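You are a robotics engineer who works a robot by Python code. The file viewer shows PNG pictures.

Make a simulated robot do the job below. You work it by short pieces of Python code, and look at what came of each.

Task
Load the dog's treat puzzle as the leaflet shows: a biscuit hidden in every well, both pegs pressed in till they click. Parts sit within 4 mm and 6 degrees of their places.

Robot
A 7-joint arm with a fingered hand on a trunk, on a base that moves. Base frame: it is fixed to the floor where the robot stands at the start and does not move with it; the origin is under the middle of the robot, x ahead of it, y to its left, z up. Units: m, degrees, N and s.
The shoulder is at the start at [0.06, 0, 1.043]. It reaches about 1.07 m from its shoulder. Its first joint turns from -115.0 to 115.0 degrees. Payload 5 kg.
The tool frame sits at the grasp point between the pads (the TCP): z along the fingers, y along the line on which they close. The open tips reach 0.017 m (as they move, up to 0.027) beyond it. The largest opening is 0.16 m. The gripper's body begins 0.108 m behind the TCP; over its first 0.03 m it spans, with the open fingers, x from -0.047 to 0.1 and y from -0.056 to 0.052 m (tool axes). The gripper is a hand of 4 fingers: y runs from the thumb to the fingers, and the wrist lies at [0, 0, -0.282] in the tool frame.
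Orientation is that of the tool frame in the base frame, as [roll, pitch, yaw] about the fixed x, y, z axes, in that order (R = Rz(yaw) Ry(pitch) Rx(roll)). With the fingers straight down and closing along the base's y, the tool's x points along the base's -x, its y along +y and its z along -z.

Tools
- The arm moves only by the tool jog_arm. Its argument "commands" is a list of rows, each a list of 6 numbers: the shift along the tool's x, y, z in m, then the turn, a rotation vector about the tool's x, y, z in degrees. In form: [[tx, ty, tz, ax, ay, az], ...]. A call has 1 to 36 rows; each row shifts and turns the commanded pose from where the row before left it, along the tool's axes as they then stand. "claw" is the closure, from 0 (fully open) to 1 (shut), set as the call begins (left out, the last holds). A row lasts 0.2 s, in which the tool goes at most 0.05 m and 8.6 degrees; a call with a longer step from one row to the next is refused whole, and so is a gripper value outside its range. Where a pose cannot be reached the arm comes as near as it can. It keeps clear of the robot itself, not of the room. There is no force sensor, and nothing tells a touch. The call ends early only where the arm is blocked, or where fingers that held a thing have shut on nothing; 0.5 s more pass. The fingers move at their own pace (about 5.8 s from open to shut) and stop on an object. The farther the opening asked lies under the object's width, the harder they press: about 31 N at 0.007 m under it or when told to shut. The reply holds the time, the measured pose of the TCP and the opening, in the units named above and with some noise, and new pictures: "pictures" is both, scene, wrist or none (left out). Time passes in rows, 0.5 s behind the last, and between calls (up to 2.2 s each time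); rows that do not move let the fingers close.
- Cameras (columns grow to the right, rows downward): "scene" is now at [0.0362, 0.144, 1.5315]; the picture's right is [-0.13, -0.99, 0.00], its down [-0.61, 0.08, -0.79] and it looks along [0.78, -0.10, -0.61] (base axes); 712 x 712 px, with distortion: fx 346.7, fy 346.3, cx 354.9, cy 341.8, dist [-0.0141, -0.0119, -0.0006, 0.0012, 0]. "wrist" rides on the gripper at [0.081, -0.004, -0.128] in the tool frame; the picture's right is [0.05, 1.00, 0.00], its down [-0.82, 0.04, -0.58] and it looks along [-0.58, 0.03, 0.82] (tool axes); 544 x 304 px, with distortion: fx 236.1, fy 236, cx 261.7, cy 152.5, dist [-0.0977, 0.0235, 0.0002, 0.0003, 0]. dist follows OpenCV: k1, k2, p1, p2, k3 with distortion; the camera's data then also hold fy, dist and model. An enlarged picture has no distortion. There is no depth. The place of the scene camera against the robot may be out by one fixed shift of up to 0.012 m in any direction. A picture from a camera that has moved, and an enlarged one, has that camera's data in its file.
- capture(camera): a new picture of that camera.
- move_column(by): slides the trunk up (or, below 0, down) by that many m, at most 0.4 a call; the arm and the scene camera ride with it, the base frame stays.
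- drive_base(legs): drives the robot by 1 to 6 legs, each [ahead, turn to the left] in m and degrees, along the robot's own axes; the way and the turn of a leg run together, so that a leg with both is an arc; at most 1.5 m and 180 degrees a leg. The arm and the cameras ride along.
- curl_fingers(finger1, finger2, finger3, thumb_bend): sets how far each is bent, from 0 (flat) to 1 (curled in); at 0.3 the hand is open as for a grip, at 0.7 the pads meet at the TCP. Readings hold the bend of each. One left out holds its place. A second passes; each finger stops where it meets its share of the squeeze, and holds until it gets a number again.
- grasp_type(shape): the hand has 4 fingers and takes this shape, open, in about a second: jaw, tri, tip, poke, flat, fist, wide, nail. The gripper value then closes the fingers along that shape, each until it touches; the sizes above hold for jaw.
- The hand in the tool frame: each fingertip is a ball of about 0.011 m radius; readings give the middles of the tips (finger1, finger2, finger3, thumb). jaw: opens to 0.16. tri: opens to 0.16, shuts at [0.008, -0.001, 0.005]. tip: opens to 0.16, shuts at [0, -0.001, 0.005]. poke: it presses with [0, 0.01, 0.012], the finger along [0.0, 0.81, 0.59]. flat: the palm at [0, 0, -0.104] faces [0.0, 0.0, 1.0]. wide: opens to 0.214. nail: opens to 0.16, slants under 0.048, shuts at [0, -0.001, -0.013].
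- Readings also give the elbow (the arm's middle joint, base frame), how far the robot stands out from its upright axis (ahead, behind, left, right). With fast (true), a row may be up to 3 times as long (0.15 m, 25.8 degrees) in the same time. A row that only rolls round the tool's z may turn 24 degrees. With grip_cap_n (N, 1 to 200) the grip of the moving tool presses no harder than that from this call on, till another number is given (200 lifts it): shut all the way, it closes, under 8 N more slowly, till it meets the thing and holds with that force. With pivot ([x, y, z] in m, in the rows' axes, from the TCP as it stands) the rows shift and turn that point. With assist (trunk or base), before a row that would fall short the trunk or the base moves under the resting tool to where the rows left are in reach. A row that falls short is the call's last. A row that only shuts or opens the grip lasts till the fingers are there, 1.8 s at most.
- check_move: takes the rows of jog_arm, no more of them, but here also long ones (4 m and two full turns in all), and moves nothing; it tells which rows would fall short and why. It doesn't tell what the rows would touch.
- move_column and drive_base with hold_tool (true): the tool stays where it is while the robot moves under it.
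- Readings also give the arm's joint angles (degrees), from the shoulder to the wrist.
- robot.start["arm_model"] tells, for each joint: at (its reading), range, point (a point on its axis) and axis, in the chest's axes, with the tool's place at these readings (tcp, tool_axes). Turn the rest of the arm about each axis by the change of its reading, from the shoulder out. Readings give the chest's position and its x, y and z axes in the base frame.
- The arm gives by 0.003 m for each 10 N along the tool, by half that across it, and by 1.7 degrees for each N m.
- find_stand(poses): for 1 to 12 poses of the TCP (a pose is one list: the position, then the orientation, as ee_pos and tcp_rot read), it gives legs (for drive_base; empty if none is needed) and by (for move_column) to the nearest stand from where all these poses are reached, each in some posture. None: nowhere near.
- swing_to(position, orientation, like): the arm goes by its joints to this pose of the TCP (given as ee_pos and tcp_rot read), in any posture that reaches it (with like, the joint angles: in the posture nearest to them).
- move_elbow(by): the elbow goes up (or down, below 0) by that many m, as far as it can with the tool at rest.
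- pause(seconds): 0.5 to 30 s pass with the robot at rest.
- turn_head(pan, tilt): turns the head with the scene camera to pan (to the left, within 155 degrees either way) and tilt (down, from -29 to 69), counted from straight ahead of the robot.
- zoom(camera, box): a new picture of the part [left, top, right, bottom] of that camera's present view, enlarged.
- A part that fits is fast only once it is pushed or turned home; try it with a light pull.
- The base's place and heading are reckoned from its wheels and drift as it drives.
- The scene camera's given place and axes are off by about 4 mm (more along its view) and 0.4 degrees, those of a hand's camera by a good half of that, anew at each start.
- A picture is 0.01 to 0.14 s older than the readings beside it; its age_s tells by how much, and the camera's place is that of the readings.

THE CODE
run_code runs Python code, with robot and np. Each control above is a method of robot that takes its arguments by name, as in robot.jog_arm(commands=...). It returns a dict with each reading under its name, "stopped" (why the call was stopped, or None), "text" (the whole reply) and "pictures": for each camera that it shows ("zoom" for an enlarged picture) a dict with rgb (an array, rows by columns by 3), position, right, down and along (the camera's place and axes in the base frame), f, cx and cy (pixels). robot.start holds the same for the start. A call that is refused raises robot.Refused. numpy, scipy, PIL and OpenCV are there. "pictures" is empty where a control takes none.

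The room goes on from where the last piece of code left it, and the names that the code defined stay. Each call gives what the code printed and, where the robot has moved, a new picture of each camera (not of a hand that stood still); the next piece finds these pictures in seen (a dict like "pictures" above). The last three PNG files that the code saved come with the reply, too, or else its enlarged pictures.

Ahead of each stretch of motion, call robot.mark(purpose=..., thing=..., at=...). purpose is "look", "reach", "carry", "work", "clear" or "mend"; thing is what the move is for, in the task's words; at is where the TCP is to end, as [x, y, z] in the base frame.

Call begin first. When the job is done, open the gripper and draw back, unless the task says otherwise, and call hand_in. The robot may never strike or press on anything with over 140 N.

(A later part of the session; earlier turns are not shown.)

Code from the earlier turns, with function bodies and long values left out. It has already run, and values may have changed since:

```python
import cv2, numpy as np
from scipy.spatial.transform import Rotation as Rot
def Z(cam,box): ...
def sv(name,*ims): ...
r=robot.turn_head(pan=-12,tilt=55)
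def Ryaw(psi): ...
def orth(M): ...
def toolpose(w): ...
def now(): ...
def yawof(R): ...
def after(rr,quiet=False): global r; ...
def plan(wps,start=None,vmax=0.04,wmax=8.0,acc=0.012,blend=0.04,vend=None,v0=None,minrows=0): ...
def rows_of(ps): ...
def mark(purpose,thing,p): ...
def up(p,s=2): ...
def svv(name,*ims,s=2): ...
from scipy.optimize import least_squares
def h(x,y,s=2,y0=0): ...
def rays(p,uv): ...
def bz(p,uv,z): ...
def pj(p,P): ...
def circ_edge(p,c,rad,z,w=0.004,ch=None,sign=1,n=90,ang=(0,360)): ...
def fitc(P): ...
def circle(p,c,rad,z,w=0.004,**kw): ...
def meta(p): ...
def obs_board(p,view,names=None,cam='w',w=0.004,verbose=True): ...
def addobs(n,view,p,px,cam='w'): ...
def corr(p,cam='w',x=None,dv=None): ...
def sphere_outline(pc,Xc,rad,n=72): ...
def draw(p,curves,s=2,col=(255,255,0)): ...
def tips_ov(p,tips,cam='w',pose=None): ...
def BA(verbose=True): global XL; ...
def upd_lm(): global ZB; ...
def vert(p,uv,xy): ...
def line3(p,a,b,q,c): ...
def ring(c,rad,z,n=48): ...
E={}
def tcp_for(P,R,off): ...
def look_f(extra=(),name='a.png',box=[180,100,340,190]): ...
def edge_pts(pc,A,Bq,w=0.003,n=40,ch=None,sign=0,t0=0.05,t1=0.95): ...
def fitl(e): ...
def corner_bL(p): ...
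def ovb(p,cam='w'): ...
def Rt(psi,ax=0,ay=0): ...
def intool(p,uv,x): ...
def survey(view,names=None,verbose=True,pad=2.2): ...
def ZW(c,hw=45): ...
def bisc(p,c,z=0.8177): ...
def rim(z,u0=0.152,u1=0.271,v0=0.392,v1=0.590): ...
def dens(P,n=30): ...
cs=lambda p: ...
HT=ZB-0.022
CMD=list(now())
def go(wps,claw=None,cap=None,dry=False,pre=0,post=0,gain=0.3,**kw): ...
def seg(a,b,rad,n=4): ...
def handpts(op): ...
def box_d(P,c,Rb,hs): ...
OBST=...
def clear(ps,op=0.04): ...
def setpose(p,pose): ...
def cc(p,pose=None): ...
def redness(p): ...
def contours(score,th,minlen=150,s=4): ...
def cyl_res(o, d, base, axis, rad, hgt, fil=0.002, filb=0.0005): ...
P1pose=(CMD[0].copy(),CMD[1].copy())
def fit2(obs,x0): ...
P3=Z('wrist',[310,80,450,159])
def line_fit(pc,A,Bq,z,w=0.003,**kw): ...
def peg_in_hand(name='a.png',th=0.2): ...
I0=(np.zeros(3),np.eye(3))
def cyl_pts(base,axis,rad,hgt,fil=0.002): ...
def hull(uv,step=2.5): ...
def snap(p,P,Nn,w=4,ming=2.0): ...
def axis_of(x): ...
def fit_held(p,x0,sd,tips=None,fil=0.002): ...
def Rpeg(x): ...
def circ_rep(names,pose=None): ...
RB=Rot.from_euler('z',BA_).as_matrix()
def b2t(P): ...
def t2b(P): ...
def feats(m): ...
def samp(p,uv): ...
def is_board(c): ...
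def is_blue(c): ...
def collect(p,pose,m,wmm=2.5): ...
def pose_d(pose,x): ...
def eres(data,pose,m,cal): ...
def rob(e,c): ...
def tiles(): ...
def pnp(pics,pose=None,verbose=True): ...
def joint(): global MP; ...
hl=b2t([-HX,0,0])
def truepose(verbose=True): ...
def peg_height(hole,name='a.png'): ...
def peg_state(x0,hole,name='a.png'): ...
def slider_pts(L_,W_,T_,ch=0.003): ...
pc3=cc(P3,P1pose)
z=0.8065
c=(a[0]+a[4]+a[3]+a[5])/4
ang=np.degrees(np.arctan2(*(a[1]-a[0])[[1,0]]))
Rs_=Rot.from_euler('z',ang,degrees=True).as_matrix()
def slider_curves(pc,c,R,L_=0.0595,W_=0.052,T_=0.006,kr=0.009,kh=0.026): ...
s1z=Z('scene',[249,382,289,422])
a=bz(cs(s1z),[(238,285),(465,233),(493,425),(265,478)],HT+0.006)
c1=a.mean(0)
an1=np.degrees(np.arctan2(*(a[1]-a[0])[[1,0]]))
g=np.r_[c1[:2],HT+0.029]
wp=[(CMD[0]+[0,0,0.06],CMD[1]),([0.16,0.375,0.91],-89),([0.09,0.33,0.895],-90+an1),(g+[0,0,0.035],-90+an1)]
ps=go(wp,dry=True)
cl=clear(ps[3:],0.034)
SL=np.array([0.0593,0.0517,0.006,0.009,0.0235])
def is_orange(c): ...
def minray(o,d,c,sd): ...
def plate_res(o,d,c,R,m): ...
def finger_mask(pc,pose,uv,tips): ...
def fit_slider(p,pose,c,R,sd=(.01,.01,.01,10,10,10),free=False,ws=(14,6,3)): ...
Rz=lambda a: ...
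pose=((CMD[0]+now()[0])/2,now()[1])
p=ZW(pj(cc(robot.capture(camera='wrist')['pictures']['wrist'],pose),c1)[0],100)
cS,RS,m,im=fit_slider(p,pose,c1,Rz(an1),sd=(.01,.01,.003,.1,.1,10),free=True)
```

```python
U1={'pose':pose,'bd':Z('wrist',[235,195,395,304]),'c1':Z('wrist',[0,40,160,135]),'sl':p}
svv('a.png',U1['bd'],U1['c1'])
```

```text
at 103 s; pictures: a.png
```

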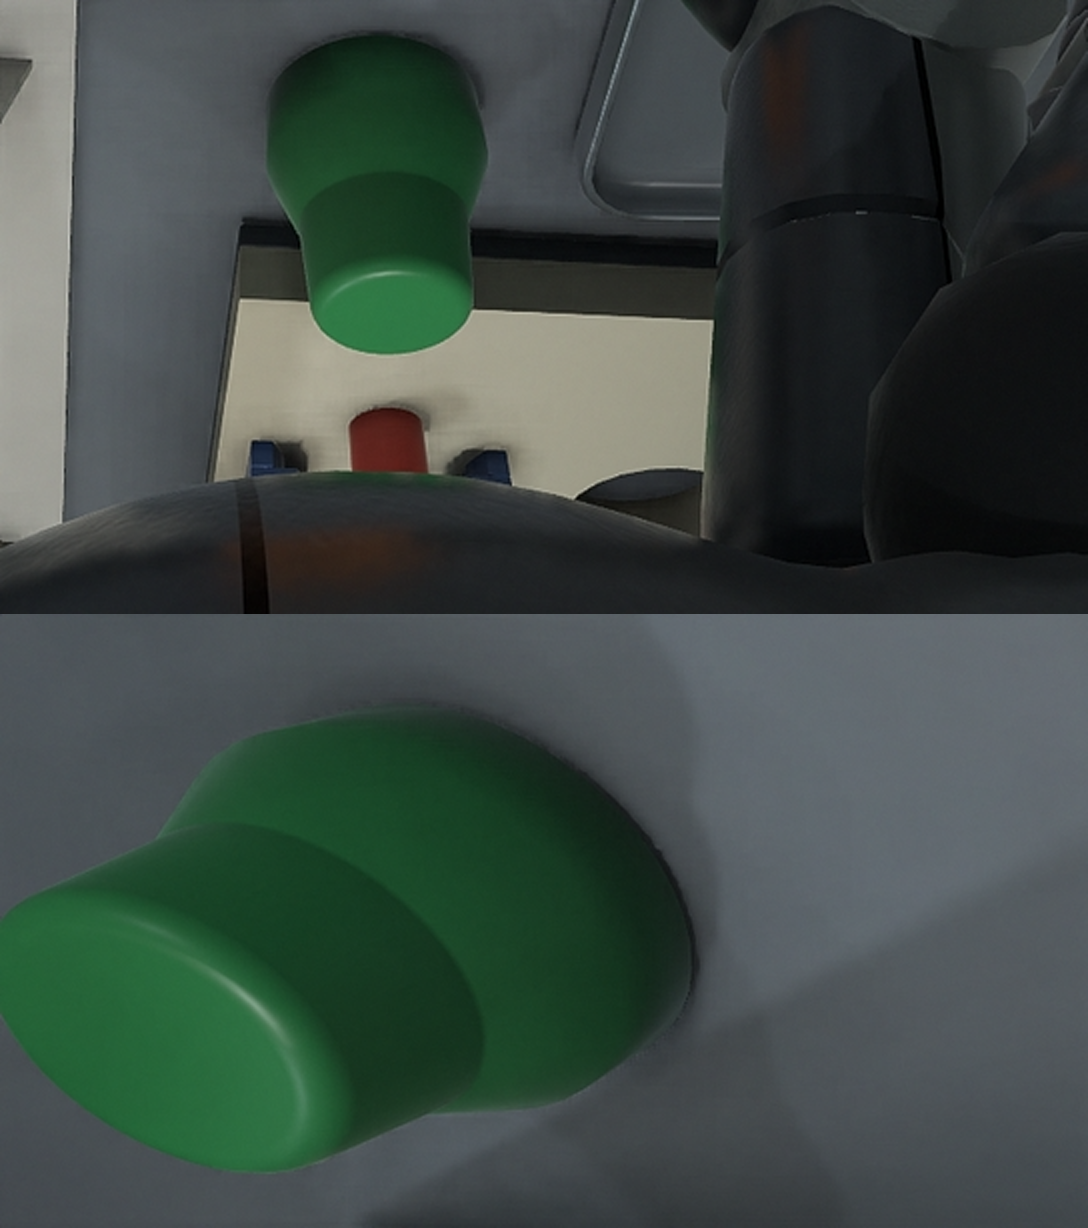

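```python
pc=cc(U1['bd'],pose);X=b2t([-0.165,-0.046,0]);zs_=[vert(pc,h(*q),X) for q in((240,298),(241,245),(243,221))];print(X,zs_)
th=zs_[0][2]-zs_[2][2];print('thickness',th)
g=np.array([cS[0]+0.0002,cS[1]+0.0004,cS[2]-0.006+0.0288]);Rg=Ryaw(-90+0.95)
mark('reach','slider',g)
go([(g,Rg)],vend=(0.008,0.012),gain=0)
RIN=Ryaw(-90).T
def slider_in_hand(c0=None,R0=None,name='a.png',**kw):
    p=Z('wrist',[180,65,350,161])
    c,R,m,im=fit_slider(p,I0,np.array([0,-0.0005,0.0228]) if c0 is None else c0,RIN if R0 is None else R0,**kw);sv(name,im)
    print('  turned in hand (about tool x,y,z)',Rot.from_matrix(R@RIN.T).as_rotvec(degrees=True).round(2));return c,R
ch,Rh=slider_in_hand(sd=(.01,.01,.01,.3,.3,10))
```

```text
[0.3104 0.3187 0.8246] [array([0.3104, 0.3195, 0.8244]), array([0.3103, 0.3197, 0.8094]), array([0.3103, 0.3203, 0.8022])]
thickness 0.022247846175608932
t 104.0 p [0.1079 0.3114 0.8306] yaw/tilt [-88.82   0.09  -0.13] open 0.0314 q [-43.5, 59.0, -11.5, 100.3, 19.4, 26.8, 3.5] chest 1.2912 stopped None ["joints allow a turn about the tool's z of: [210.0, -240.0]"]
   err mm [0.3 0.  0.8] deg [-0.13  0.09  0.23]
slider [-0.0008 -0.0015  0.0226] zyx [ 179.7    -0.13 -179.76]  res 0.041 157 127
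  turned in hand (about tool x,y,z) [0.24 0.13 0.3 ]
at 104 s; pictures: scene, wrist, a.png
```

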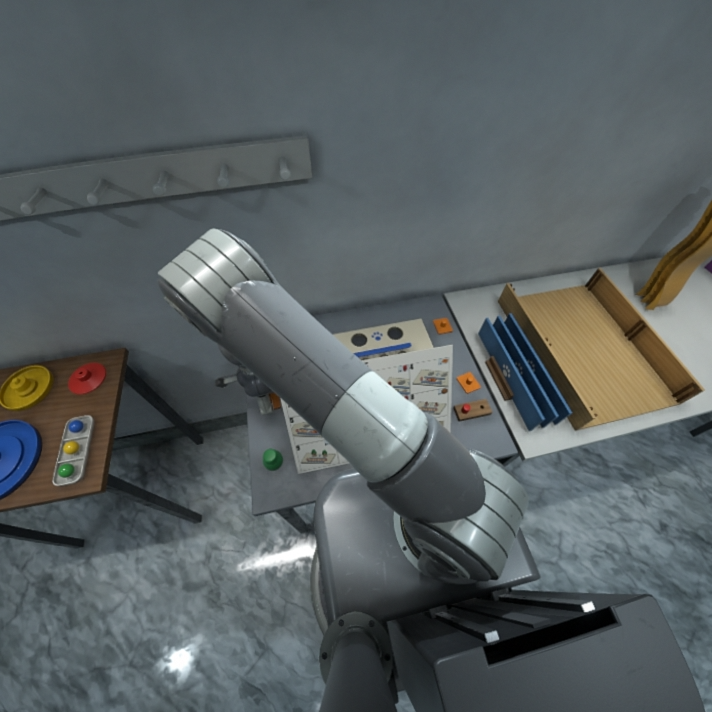

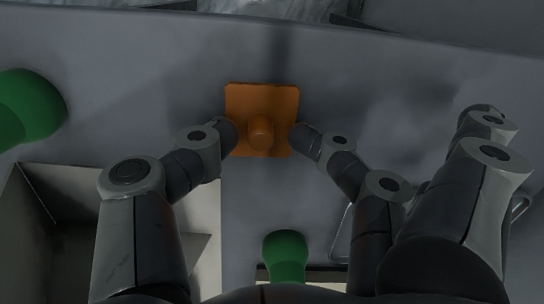

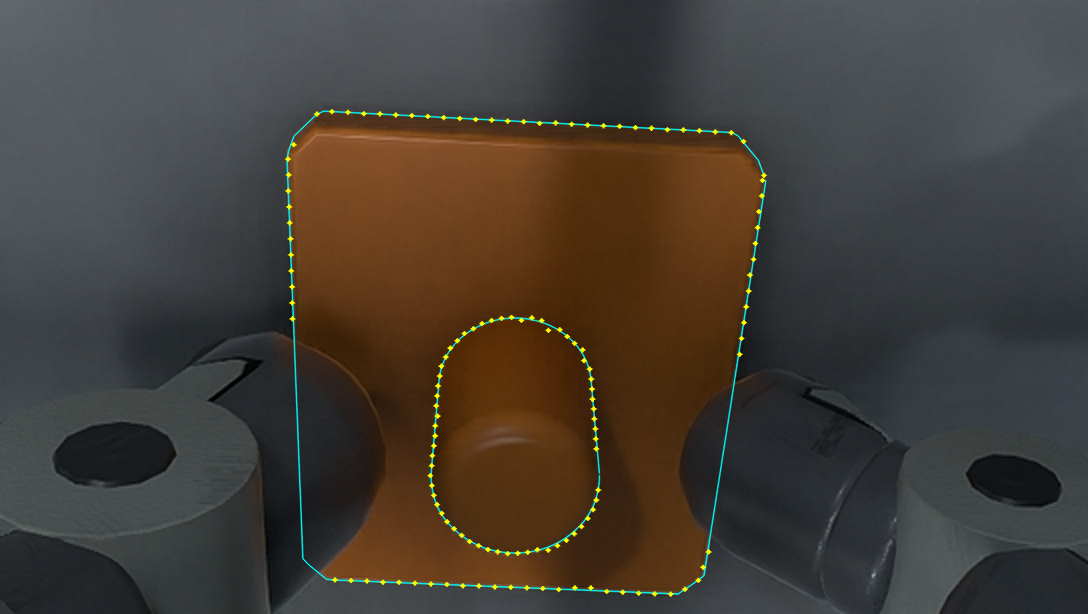

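```python
SL=np.array([0.0592,0.0514,0.0058,0.009,0.0238])
go([(CMD[0]+[0.0004,-0.0008,0],CMD[1])],claw=1,cap=18,post=3,gain=0);print(r['fingertips'])
ch,Rh=slider_in_hand()
entry=b2t([0.131,0,0.029]);mark('carry','slider',entry)
go([(CMD[0]+[0,0,0.02],CMD[1]),([0.11,0.35,0.905],CMD[1])],v0=(0.01,0.005),gain=0)
ch,Rh=slider_in_hand(ch,Rh,'b.png')
```

```text
t 106.0 p [0.108  0.3108 0.831 ] yaw/tilt [-88.9    0.23   0.09] open 0.0142 q [-43.5, 58.8, -11.5, 100.7, 19.5, 26.6, 3.5] chest 1.2912 stopped None ["joints allow a turn about the tool's z of: [210.0, -240.0]"]
   err mm [0.1 0.2 1.2] deg [0.09 0.23 0.15]
[[0.0296, 0.1011, 0.0019], [0.0002, 0.0165, 0.0059], [-0.0302, 0.101, 0.0019], [-0.0002, -0.0183, 0.0037]]
slider [-0.0001  0.0004  0.0225] zyx [ 179.58   -0.05 -178.06]  res 0.059 141 72
  turned in hand (about tool x,y,z) [1.94 0.04 0.42]
t 107.5 p [0.1104 0.3482 0.906 ] yaw/tilt [-88.95   0.13   0.07] open 0.0141 q [-44.5, 52.6, -16.5, 98.3, 15.3, 37.9, 0.2] chest 1.2923 stopped None ["joints allow a turn about the tool's z of: [220.0, -220.0]"]
   err mm [ 0.4 -1.8  1. ] deg [0.07 0.13 0.1 ]
slider [-0.0003  0.0004  0.023 ] zyx [ 179.85   -0.04 -178.68]  res 0.032 142 73
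  turned in hand (about tool x,y,z) [1.32 0.04 0.15]
at 108 s; pictures: scene, wrist, a.png, b.png
```

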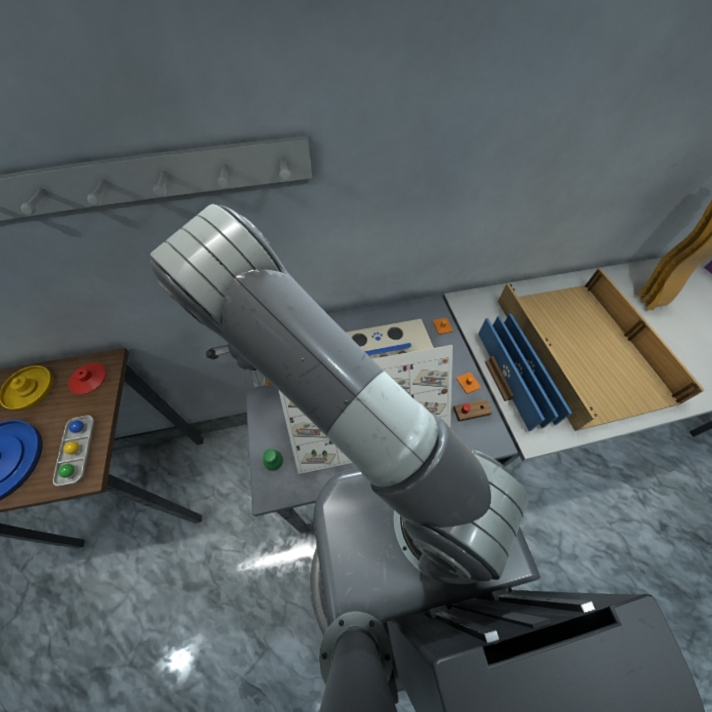

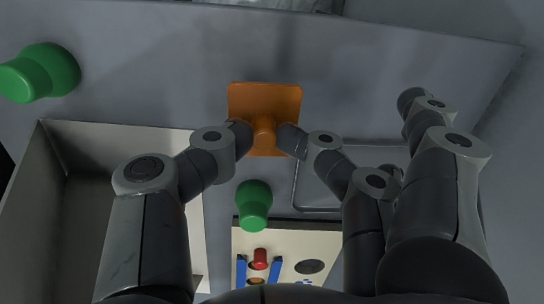

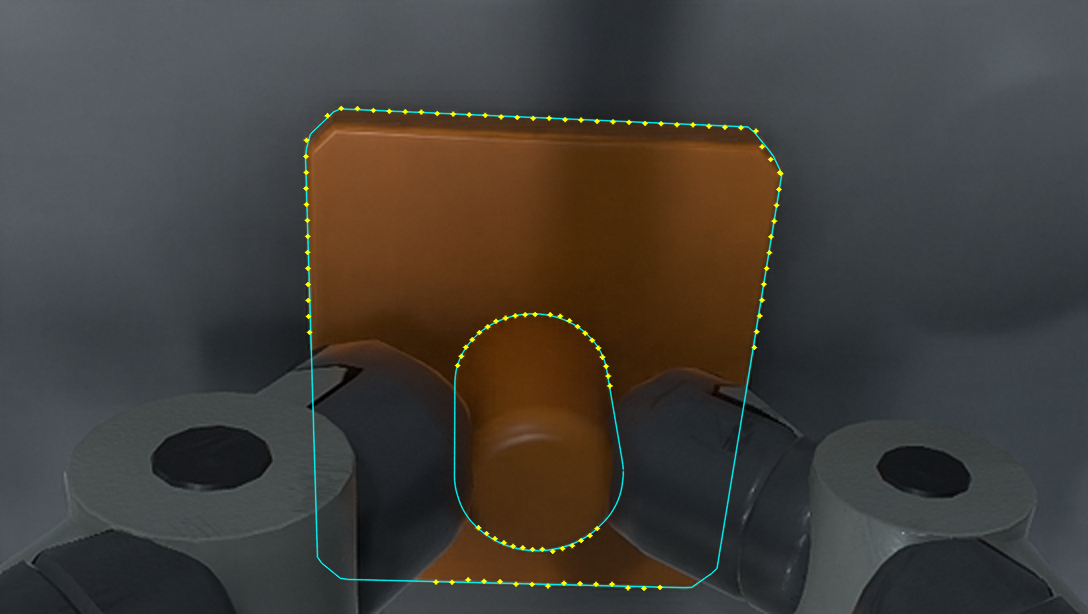

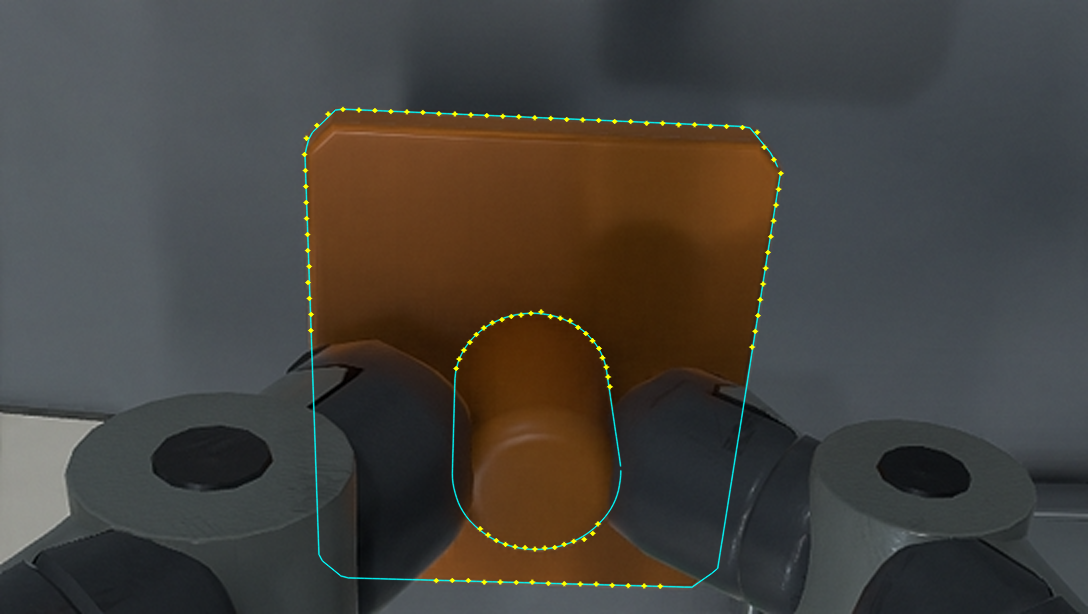

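```python
U2={'pose':now(),'c2':ZW((254,205),60),'c1':Z('wrist',[0,30,140,115]),'lf':Z('wrist',[0,100,300,270])}
def tool_for_slider(x,gap,ch,Rh,y=0.):
    R=RB@Rh.T;return b2t([x,y,SL[2]+gap])-R@ch,R
g,Rg=tool_for_slider(0.133,0.004,ch,Rh)
wp=[([0.17,0.368,0.925],Rg),([0.36,0.368,0.925],Rg),(g+[0,0,0.045],Rg),(g,Rg)]
ps=go(wp,dry=True);cl=clear(ps,0.02);print(cl)
assert min(v[0] for v in cl.values())>0.012
mark('carry','slider',g)
go(wp,gain=0,vend=(0.008,0.008))
def slider_state(name='a.png'):
    global ch,Rh
    true=truepose();ch,Rh=slider_in_hand(ch,Rh,name,ws=(8,5,3));c=t2b(true[0]+true[1]@ch);R=RB.T@true[1]@Rh
    print('SLIDER in board frame mm',((c-[0,0,SL[2]])*1e3).round(2),'rot xyz',Rot.from_matrix(R).as_rotvec(degrees=True).round(2));return true,c,R
true,c,R=slider_state()
svv('b.png',Z('wrist',[195,25,345,109]))
```

```text
17 every row is in reach

{'leaflet': (0.054, 2), 'blue': (0.163, 17), 'wall': (0.115, 5), 'rack': (0.133, 5), 'cone2': (0.037, 6), 'pegL': (0.054, 8)}
t 111.6 p [0.6084 0.3596 0.859 ] yaw/tilt [-90.72  -0.1    1.32] open 0.0141 q [15.0, 55.4, -8.8, 101.1, 12.4, 27.4, -45.6] chest 1.2924 stopped None ["joints allow a turn about the tool's z of: [270.0, -180.0]"]
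   err mm [-0.3 -0.   1.6] deg [ 0.   -0.04 -0.06]
pnp - given: mm [ 0.76  0.11 -0.1 ] deg [-0.05 -0.08 -0.01] n 167 med 0.036
true [0.6092 0.3597 0.8589] true-cmd mm [0.44 0.09 1.46] deg [-0.05 -0.12 -0.06]
slider [-0.0003  0.0004  0.023 ] zyx [ 179.79    0.03 -178.48]  res 0.039 139 71
  turned in hand (about tool x,y,z) [ 1.52 -0.03  0.21]
SLIDER in board frame mm [133.52   0.09   5.43] rot xyz [-0.25 -0.19 -0.13]
at 112 s; pictures: scene, wrist, a.png, b.png
```

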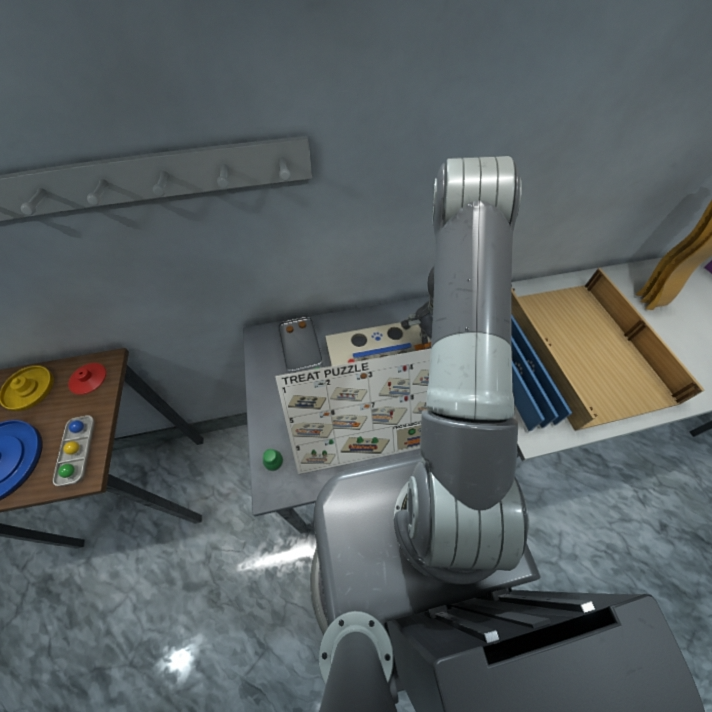

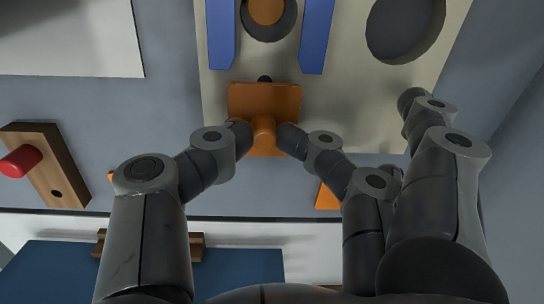

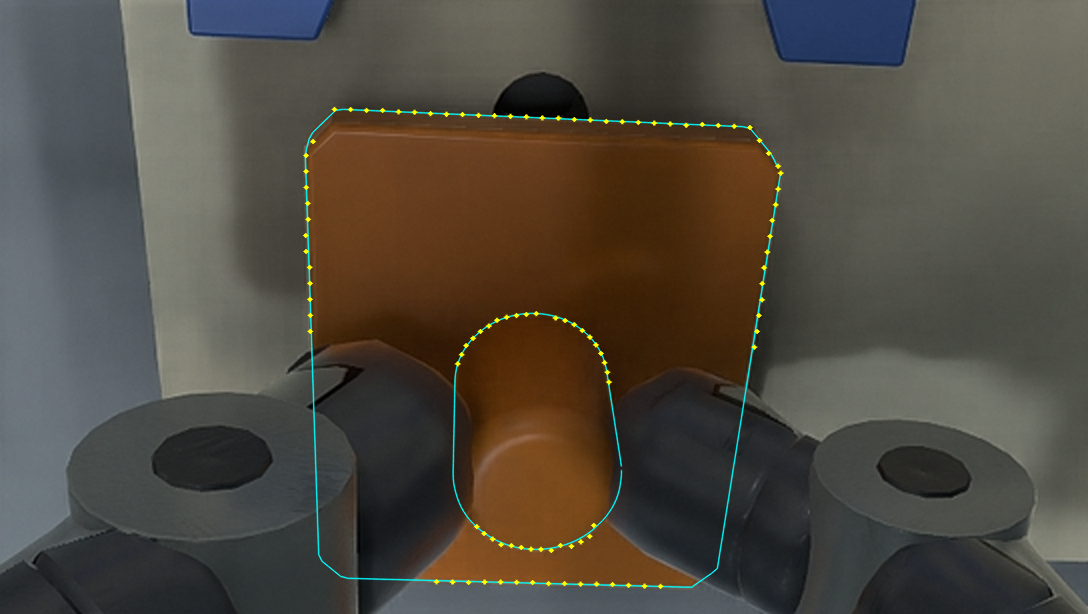

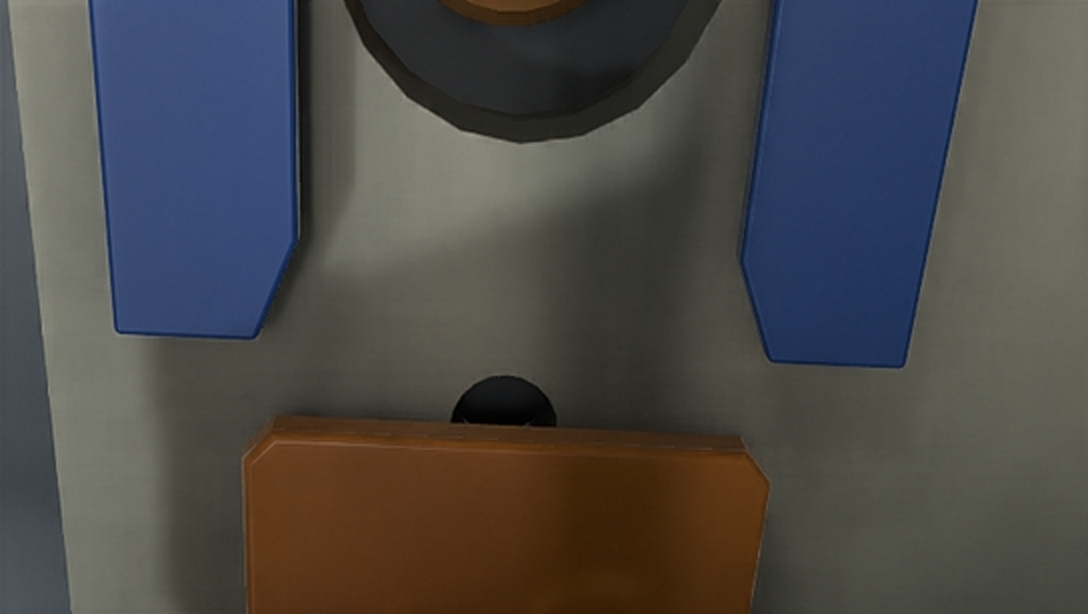

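```python
U3={'pose':true,'pg':Z('wrist',[0,110,160,215]),'lf':Z('wrist',[0,0,200,112])}
EX=RB[:,0];EY=RB[:,1]
mark('work','slider',b2t([-0.061,0,0.029]))
a=CMD[0]+[0,0,-0.0060]-0.003*EX
go([(a,CMD[1]),(a-0.022*EX,CMD[1])],vmax=0.005,blend=0.001,gain=0)
true,c,R=slider_state()
```

```text
t 113.4 p [0.5852 0.3604 0.853 ] yaw/tilt [-90.88  -0.18   1.35] open 0.0142 q [12.6, 55.5, -8.6, 102.5, 13.4, 25.6, -43.2] chest 1.2937 stopped None ["joints allow a turn about the tool's z of: [270.0, -180.0]"]
   err mm [1.4 0.4 1.6] deg [ 0.03 -0.11 -0.22]
pnp - given: mm [0.08 0.15 0.58] deg [ 0.01 -0.06  0.03] n 210 med 0.043
true [0.5852 0.3605 0.8535] true-cmd mm [1.49 0.56 2.14] deg [ 0.04 -0.17 -0.19]
slider [-0.0003  0.0005  0.0225] zyx [ 179.88   -0.32 -178.5 ]  res 0.034 93 70
  turned in hand (about tool x,y,z) [1.5  0.32 0.12]
SLIDER in board frame mm [109.61   0.68   0.62] rot xyz [-0.15  0.1  -0.16]
at 113 s; pictures: scene, wrist, a.png
```

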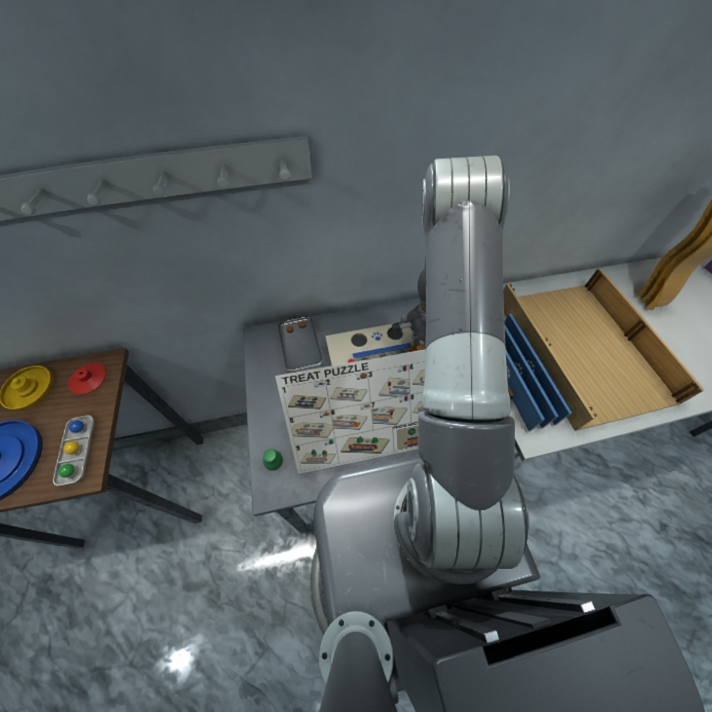

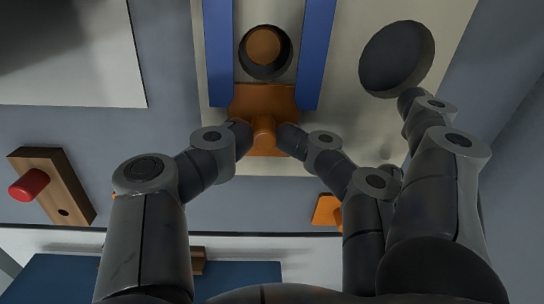

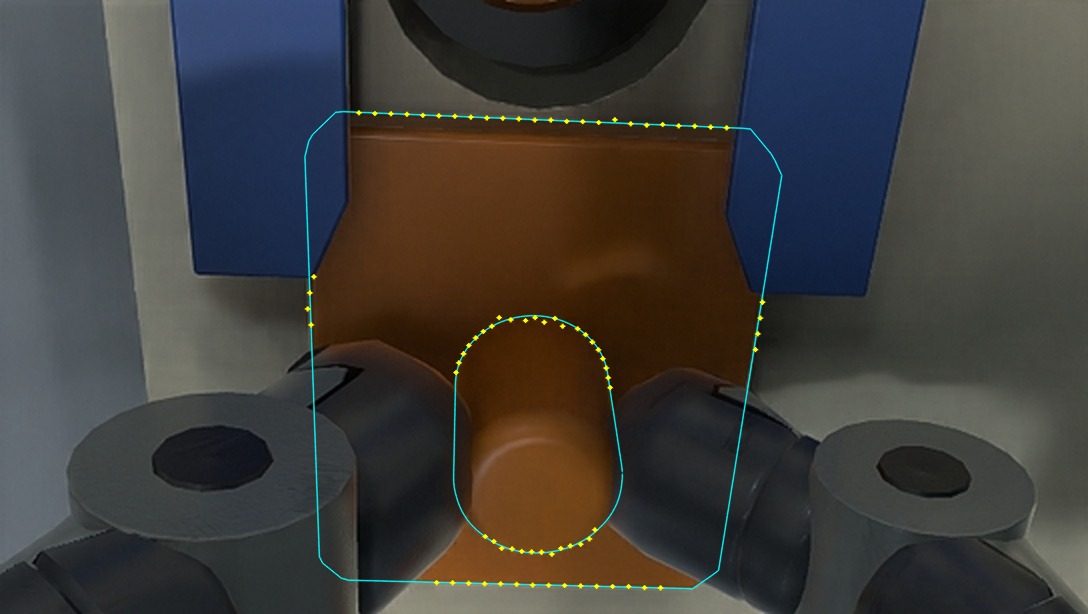

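```python
go([(CMD[0]-0.05*EX-0.0005*EY+[0,0,0.0005],CMD[1])],vmax=0.012,gain=0)
true,c,R=slider_state()
if abs(c[0]-0.0596)<0.003:
    go([(CMD[0]+(-0.061-c[0])*EX-0.5*c[1]*EY,CMD[1])],vmax=0.016,gain=0,vend=(0.006,0.004))
    true,c,R=slider_state('b.png')
```

```text
t 114.8 p [0.5348 0.3618 0.8535] yaw/tilt [-90.71  -0.29   1.42] open 0.0141 q [7.2, 54.3, -8.5, 105.7, 15.1, 23.2, -38.6] chest 1.2937 stopped None ["joints allow a turn about the tool's z of: [260.0, -190.0]"]
   err mm [1.  1.7 1.6] deg [ 0.1  -0.23 -0.05]
pnp - given: mm [-0.37 -0.61  0.26] deg [-0.02  0.07 -0.01] n 274 med 0.043
true [0.5344 0.3612 0.8538] true-cmd mm [0.68 1.05 1.89] deg [ 0.08 -0.16 -0.06]
slider [-0.0002  0.0005  0.0226] zyx [ 179.55   -0.51 -177.46]  res 0.026 76 75
  turned in hand (about tool x,y,z) [2.54 0.5  0.46]
SLIDER in board frame mm [58.64  0.68  0.79] rot xyz [-1.14  0.3  -0.38]
t 117.2 p [0.4143 0.3638 0.8544] yaw/tilt [-90.78  -0.25   1.45] open 0.0141 q [-7.0, 53.3, -9.1, 109.1, 18.5, 20.7, -27.1] chest 1.2937 stopped None ["joints allow a turn about the tool's z of: [250.0, -210.0]"]
   err mm [0.2 2.3 2.5] deg [ 0.13 -0.18 -0.12]
pnp - given: mm [ 0.3  -1.14 -0.78] deg [0.05 0.04 0.04] n 420 med 0.049
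true [0.4146 0.3627 0.8536] true-cmd mm [0.49 1.17 1.69] deg [ 0.18 -0.15 -0.09]
slider [-0.      0.0006  0.0221] zyx [ 179.73   -0.72 -177.86]  res 0.044 67 75
  turned in hand (about tool x,y,z) [2.14 0.72 0.28]
SLIDER in board frame mm [-61.34   0.58   1.06] rot xyz [-0.64  0.53 -0.21]
at 117 s; pictures: scene, wrist, a.png, b.png
```

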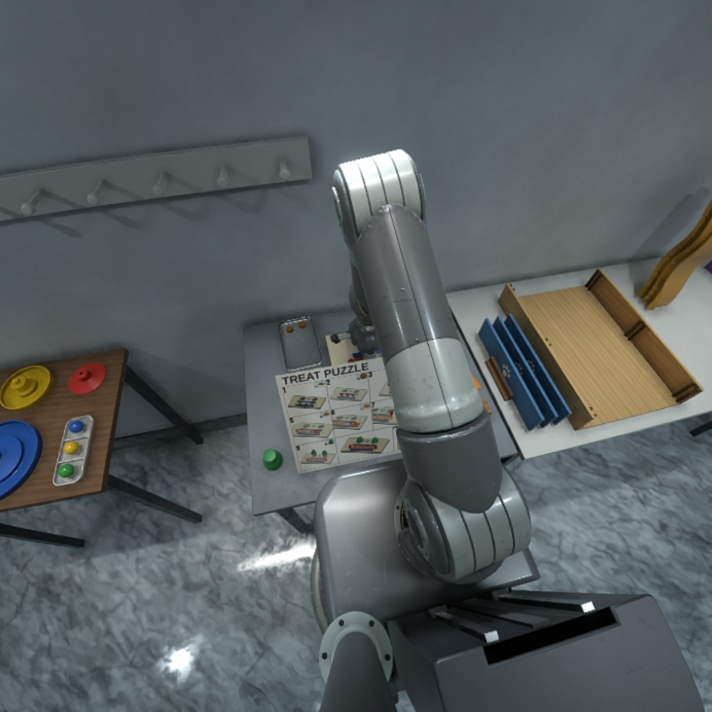

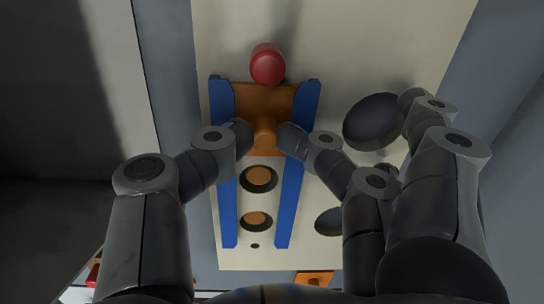

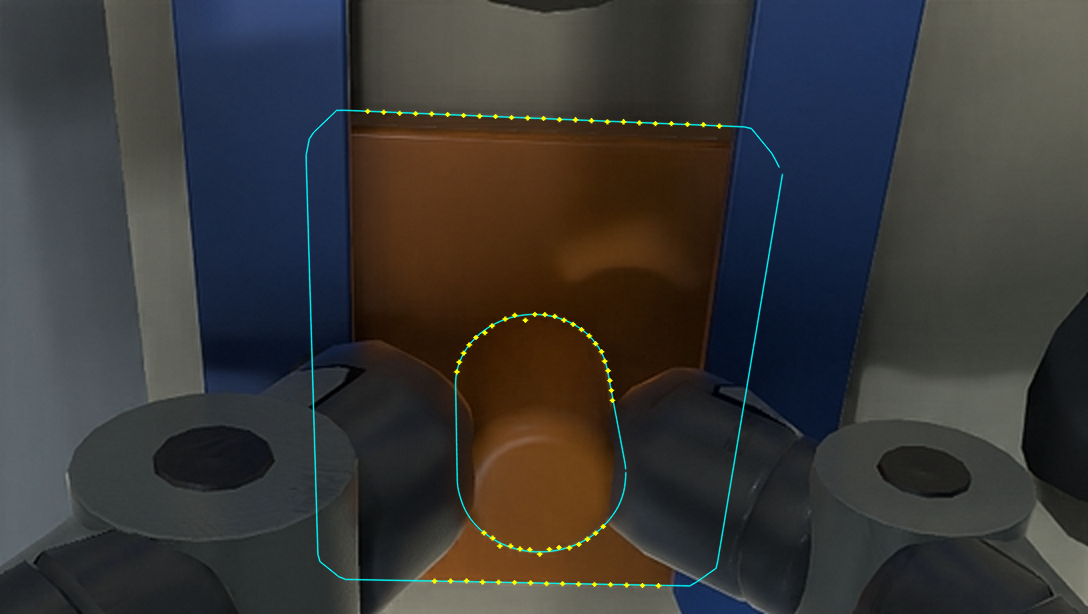

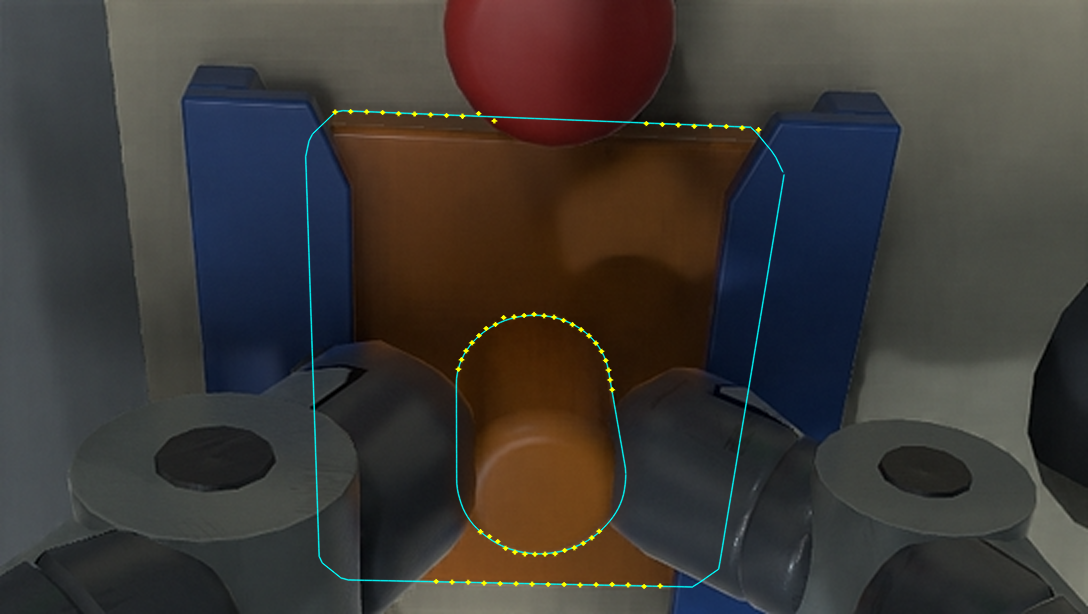

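```python
mark('clear','slider',CMD[0]+[0,0,0.04])
go([(CMD[0]+[0,0,0.00001],CMD[1])],claw=0.8,post=2,gain=0)
CMD[0]=CMD[0]+[0.0004,0.0006,0.0015]
a=bz(cs(E['sl2']),[(245,286),(396,261),(467,423),(311,447)],HT+0.006);c2=a.mean(0)+[0,0.0015,0];an2=np.degrees(np.arctan2(*(a[1]-a[2]+a[0]-a[3])[[1,0]]));print(c2,an2)
g=np.r_[c2[:2],HT+0.029]
wp=[(CMD[0]+[0,0,0.045],CMD[1]),([0.66,0.44,0.895],-90+an2-8),(g+[0,0,0.035],-90+an2)]
ps=go(wp,dry=True);cl=clear(ps[2:],0.034);print(cl)
assert min(v[0] for v in cl.values())>0.012
mark('reach','slider',g)
go(wp,gain=0.2)
def find_slider(c,an):
    n=now();pose=((CMD[0]+n[0])/2,n[1]);p=ZW(pj(cc(robot.capture(camera='wrist')['pictures']['wrist'],pose),c)[0],100)
    cS,RS,m,im=fit_slider(p,pose,c,Rz(an),sd=(.01,.01,.002,.1,.1,10));sv('a.png',im)
    Rg=Ryaw(-90+Rot.from_matrix(RS).as_euler('zyx',degrees=True)[0]);g=tcp_for(cS,Rg,[0,0.0002,0.0228])+(CMD[0]-pose[0])*0.7;return g,Rg
g,Rg=find_slider(c2,an2);print(g)
```

```text
t 119.1 p [0.4127 0.3626 0.8564] yaw/tilt [-90.75  -0.1    1.08] open 0.0351 q [-7.3, 53.3, -9.2, 108.8, 18.2, 21.5, -27.1] chest 1.2937 stopped None ["joints allow a turn about the tool's z of: [250.0, -210.0]"]
   err mm [-1.4  1.1  4.5] deg [-0.23 -0.04 -0.09]
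[0.7119 0.457  0.8086] 87.40037305387172
16 every row is in reach

{'leaflet': (0.057, 0), 'blue': (0.047, 14), 'wall': (0.091, 6), 'rack': (0.163, 1), 'cone2': (0.115, 0), 'pegL': (0.031, 0)}
t 122.8 p [0.7115 0.4578 0.8668] yaw/tilt [-2.75  0.03  0.01] open 0.0333 q [30.6, 68.0, 6.9, 68.0, -22.7, 52.0, -124.2] chest 1.2926 stopped None ["joints allow a turn about the tool's z of: [350.0, -60.0]"]
   err mm [-0.5  0.8  0.2] deg [ 0.01  0.03 -0.15]
slider [0.7111 0.4562 0.8079] zyx [88.31 -0.05  0.01]  res 0.073 147 90
[0.7114 0.456  0.8306]
at 123 s; pictures: scene, wrist, a.png
```

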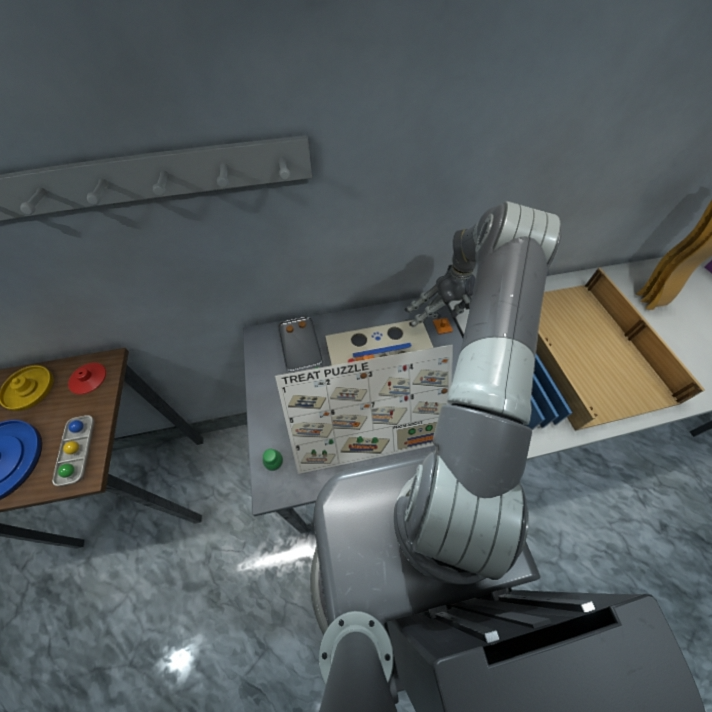

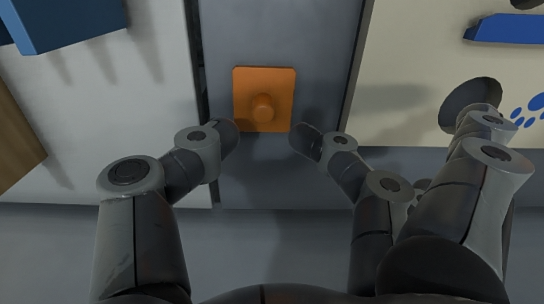

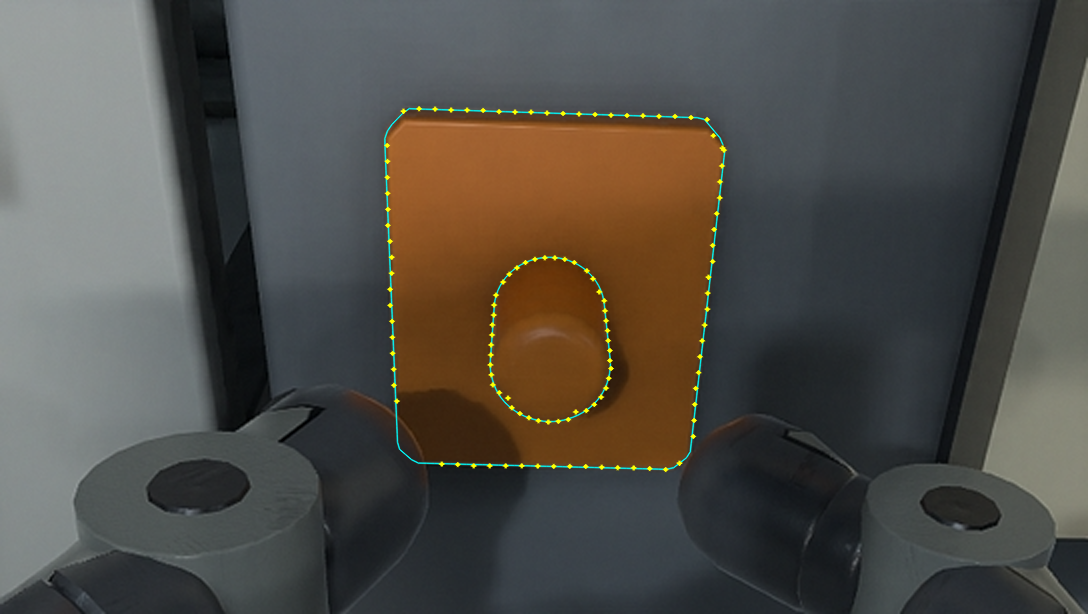

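```python
g=g+[0,0,0.001];mark('reach','slider',g)
go([(g,Rg)],vend=(0.008,0.012),gain=0)
ch,Rh=slider_in_hand(sd=(.01,.01,.01,.3,.3,10))
assert np.hypot(ch[0],ch[1])<0.0025 and 0.0215<ch[2]<0.0255
mark('carry','slider',entry)
go([(CMD[0]+[0,0,0.045],CMD[1])],claw=1,cap=18,pre=1,v0=(0.01,0.005),gain=0);print(r['fingertips'])
ch,Rh=slider_in_hand(ch,Rh,'b.png')
```

```text
t 124.1 p [0.7118 0.4567 0.8308] yaw/tilt [-1.81  0.04 -0.18] open 0.0333 q [30.6, 72.1, 7.0, 65.8, -22.9, 50.0, -124.3] chest 1.2926 stopped None ["joints allow a turn about the tool's z of: [350.0, -60.0]"]
   err mm [ 0.4  0.7 -0.8] deg [-0.18  0.04 -0.12]
slider [-0.0005  0.0006  0.0227] zyx [-179.99   -0.02 -179.91]  res 0.053 159 132
  turned in hand (about tool x,y,z) [ 0.09  0.02 -0.01]
t 126.6 p [0.7128 0.4561 0.8757] yaw/tilt [-1.88  0.1  -0.04] open 0.0136 q [31.0, 66.7, 7.3, 69.3, -23.2, 52.2, -125.0] chest 1.2926 stopped None ["joints allow a turn about the tool's z of: [350.0, -60.0]"]
   err mm [ 1.4  0.1 -1. ] deg [-0.04  0.1  -0.19]
[[0.0292, 0.1012, 0.0022], [-0.0005, 0.0155, 0.006], [-0.0305, 0.0997, 0.0029], [0.0002, -0.0178, 0.0044]]
slider [-0.0005  0.0006  0.0226] zyx [-179.95   -0.13 -179.57]  res 0.053 141 66
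  turned in hand (about tool x,y,z) [ 0.43  0.13 -0.05]
at 127 s; pictures: scene, wrist, a.png, b.png
```

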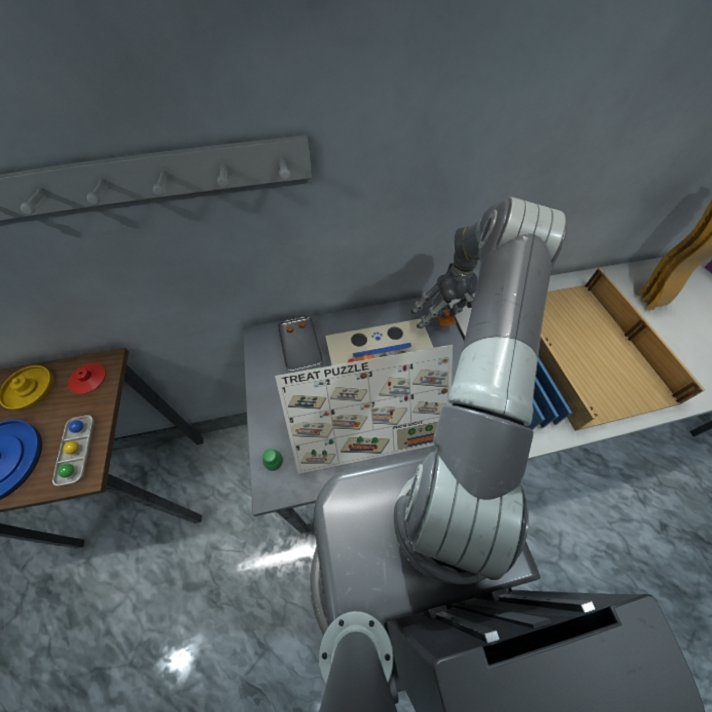

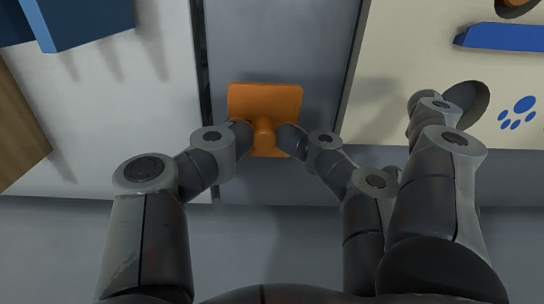

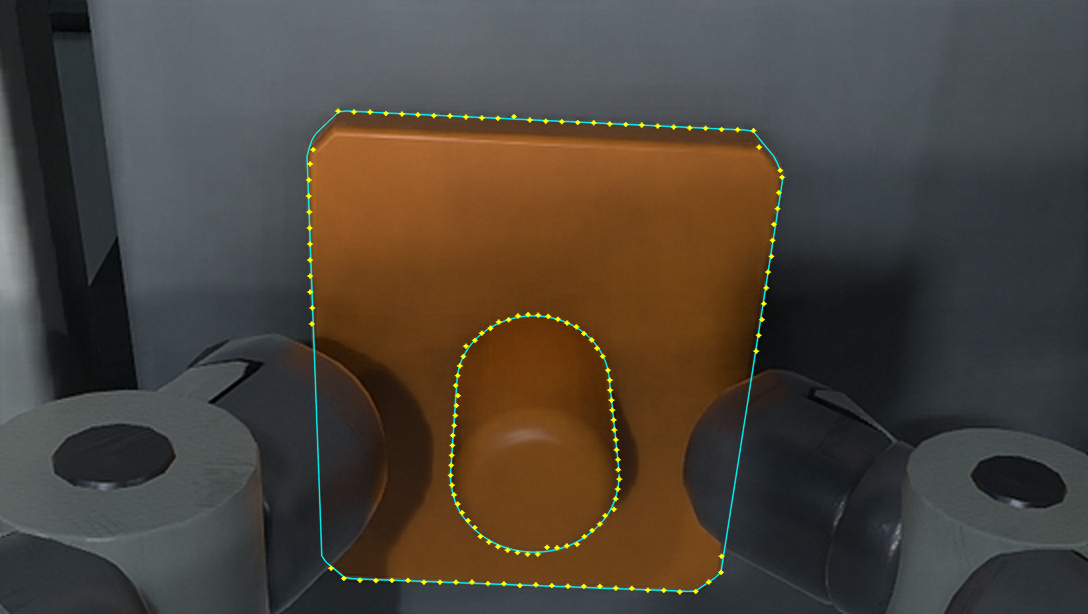

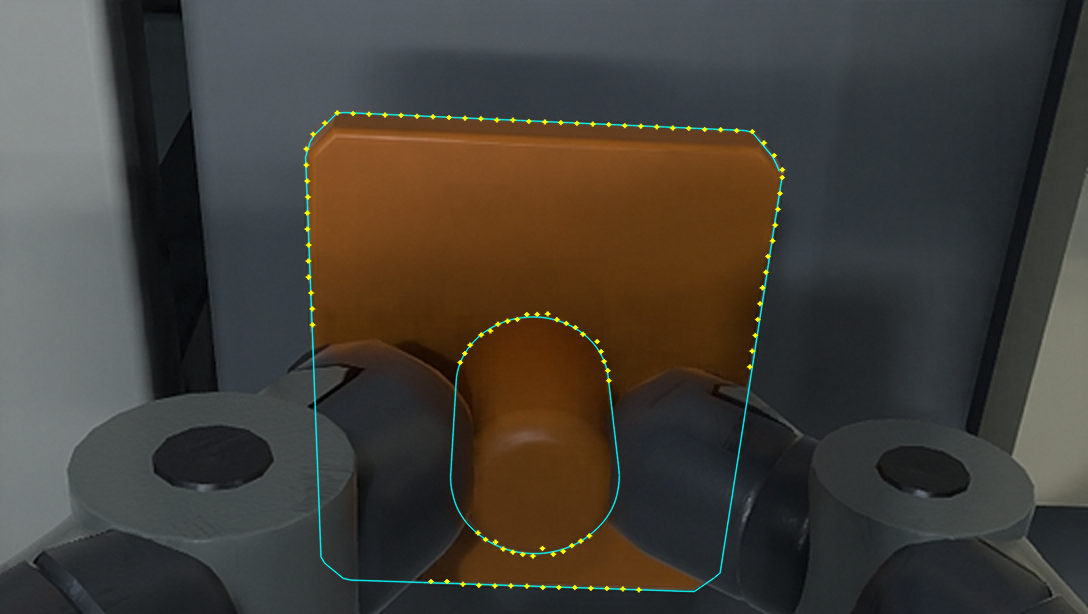

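```python
g,Rg=tool_for_slider(0.133,0.0045,ch,Rh)
wp=[(g+[0.004,0.004,0.02],Rg),(g,Rg)]
ps=go(wp,dry=True);cl=clear(ps,0.02);print(cl)
assert min(v[0] for v in cl.values())>0.012
mark('carry','slider',g)
go(wp,gain=0,vend=(0.008,0.004))
true,c,R=slider_state()
def feed(c,R,xt):
    assert abs(Rot.from_matrix(R).as_rotvec(degrees=True)).max()<1.5 and c[0]>0.129
    mark('work','slider',b2t([xt,0,0.029]))
    a=CMD[0]+[0,0,-(c[2]-SL[2])-0.0005]+(0.130-c[0])*EX-(c[1]+0.0003)*EY
    go([(a,CMD[1]),(a-0.022*EX,CMD[1])],vmax=0.005,blend=0.001,gain=0)
    return slider_state('b.png')
true,c,R=feed(c,R,0)
```

```text
15 every row is in reach

{'leaflet': (0.07, 14), 'blue': (0.047, 3), 'wall': (0.087, 8), 'rack': (0.291, 13), 'cone2': (0.249, 15), 'pegL': (0.182, 15)}
t 130.3 p [0.6085 0.3592 0.8576] yaw/tilt [-90.62  -0.21   0.41] open 0.0136 q [14.7, 55.7, -9.0, 100.6, 10.9, 28.3, -44.4] chest 1.2926 stopped None ["joints allow a turn about the tool's z of: [270.0, -180.0]"]
   err mm [ 0.  -0.6  0.1] deg [-0.01 -0.07  0.25]
pnp - given: mm [ 0.9  -1.04 -0.85] deg [ 0.01 -0.14 -0.1 ] n 166 med 0.036
true [0.6094 0.3582 0.8568] true-cmd mm [ 0.94 -1.62 -0.76] deg [-0.   -0.21  0.15]
slider [-0.0007  0.0006  0.0231] zyx [ 179.98   -0.04 -178.9 ]  res 0.034 137 68
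  turned in hand (about tool x,y,z) [1.1  0.04 0.02]
SLIDER in board frame mm [134.25  -1.58   3.24] rot xyz [-0.68 -0.3   0.07]
t 131.8 p [0.5827 0.3608 0.8544] yaw/tilt [-90.68  -0.41   0.56] open 0.0136 q [11.9, 55.5, -8.9, 102.1, 11.8, 26.8, -41.9] chest 1.2926 stopped None ["joints allow a turn about the tool's z of: [270.0, -180.0]"]
   err mm [ 0.5 -0.6  0.6] deg [ 0.14 -0.27  0.18]
pnp - given: mm [-0.33 -0.07 -0.7 ] deg [-0.03 -0.01  0.  ] n 199 med 0.035
true [0.5824 0.3607 0.8537] true-cmd mm [ 0.21 -0.72 -0.08] deg [ 0.11 -0.28  0.18]
slider [-0.0008  0.0007  0.0229] zyx [ 179.96   -0.39 -179.58]  res 0.033 87 68
  turned in hand (about tool x,y,z) [0.42 0.39 0.04]
SLIDER in board frame mm [107.33   0.72   0.43] rot xyz [ 0.13 -0.03  0.08]
at 132 s; pictures: scene, wrist, a.png, b.png
```

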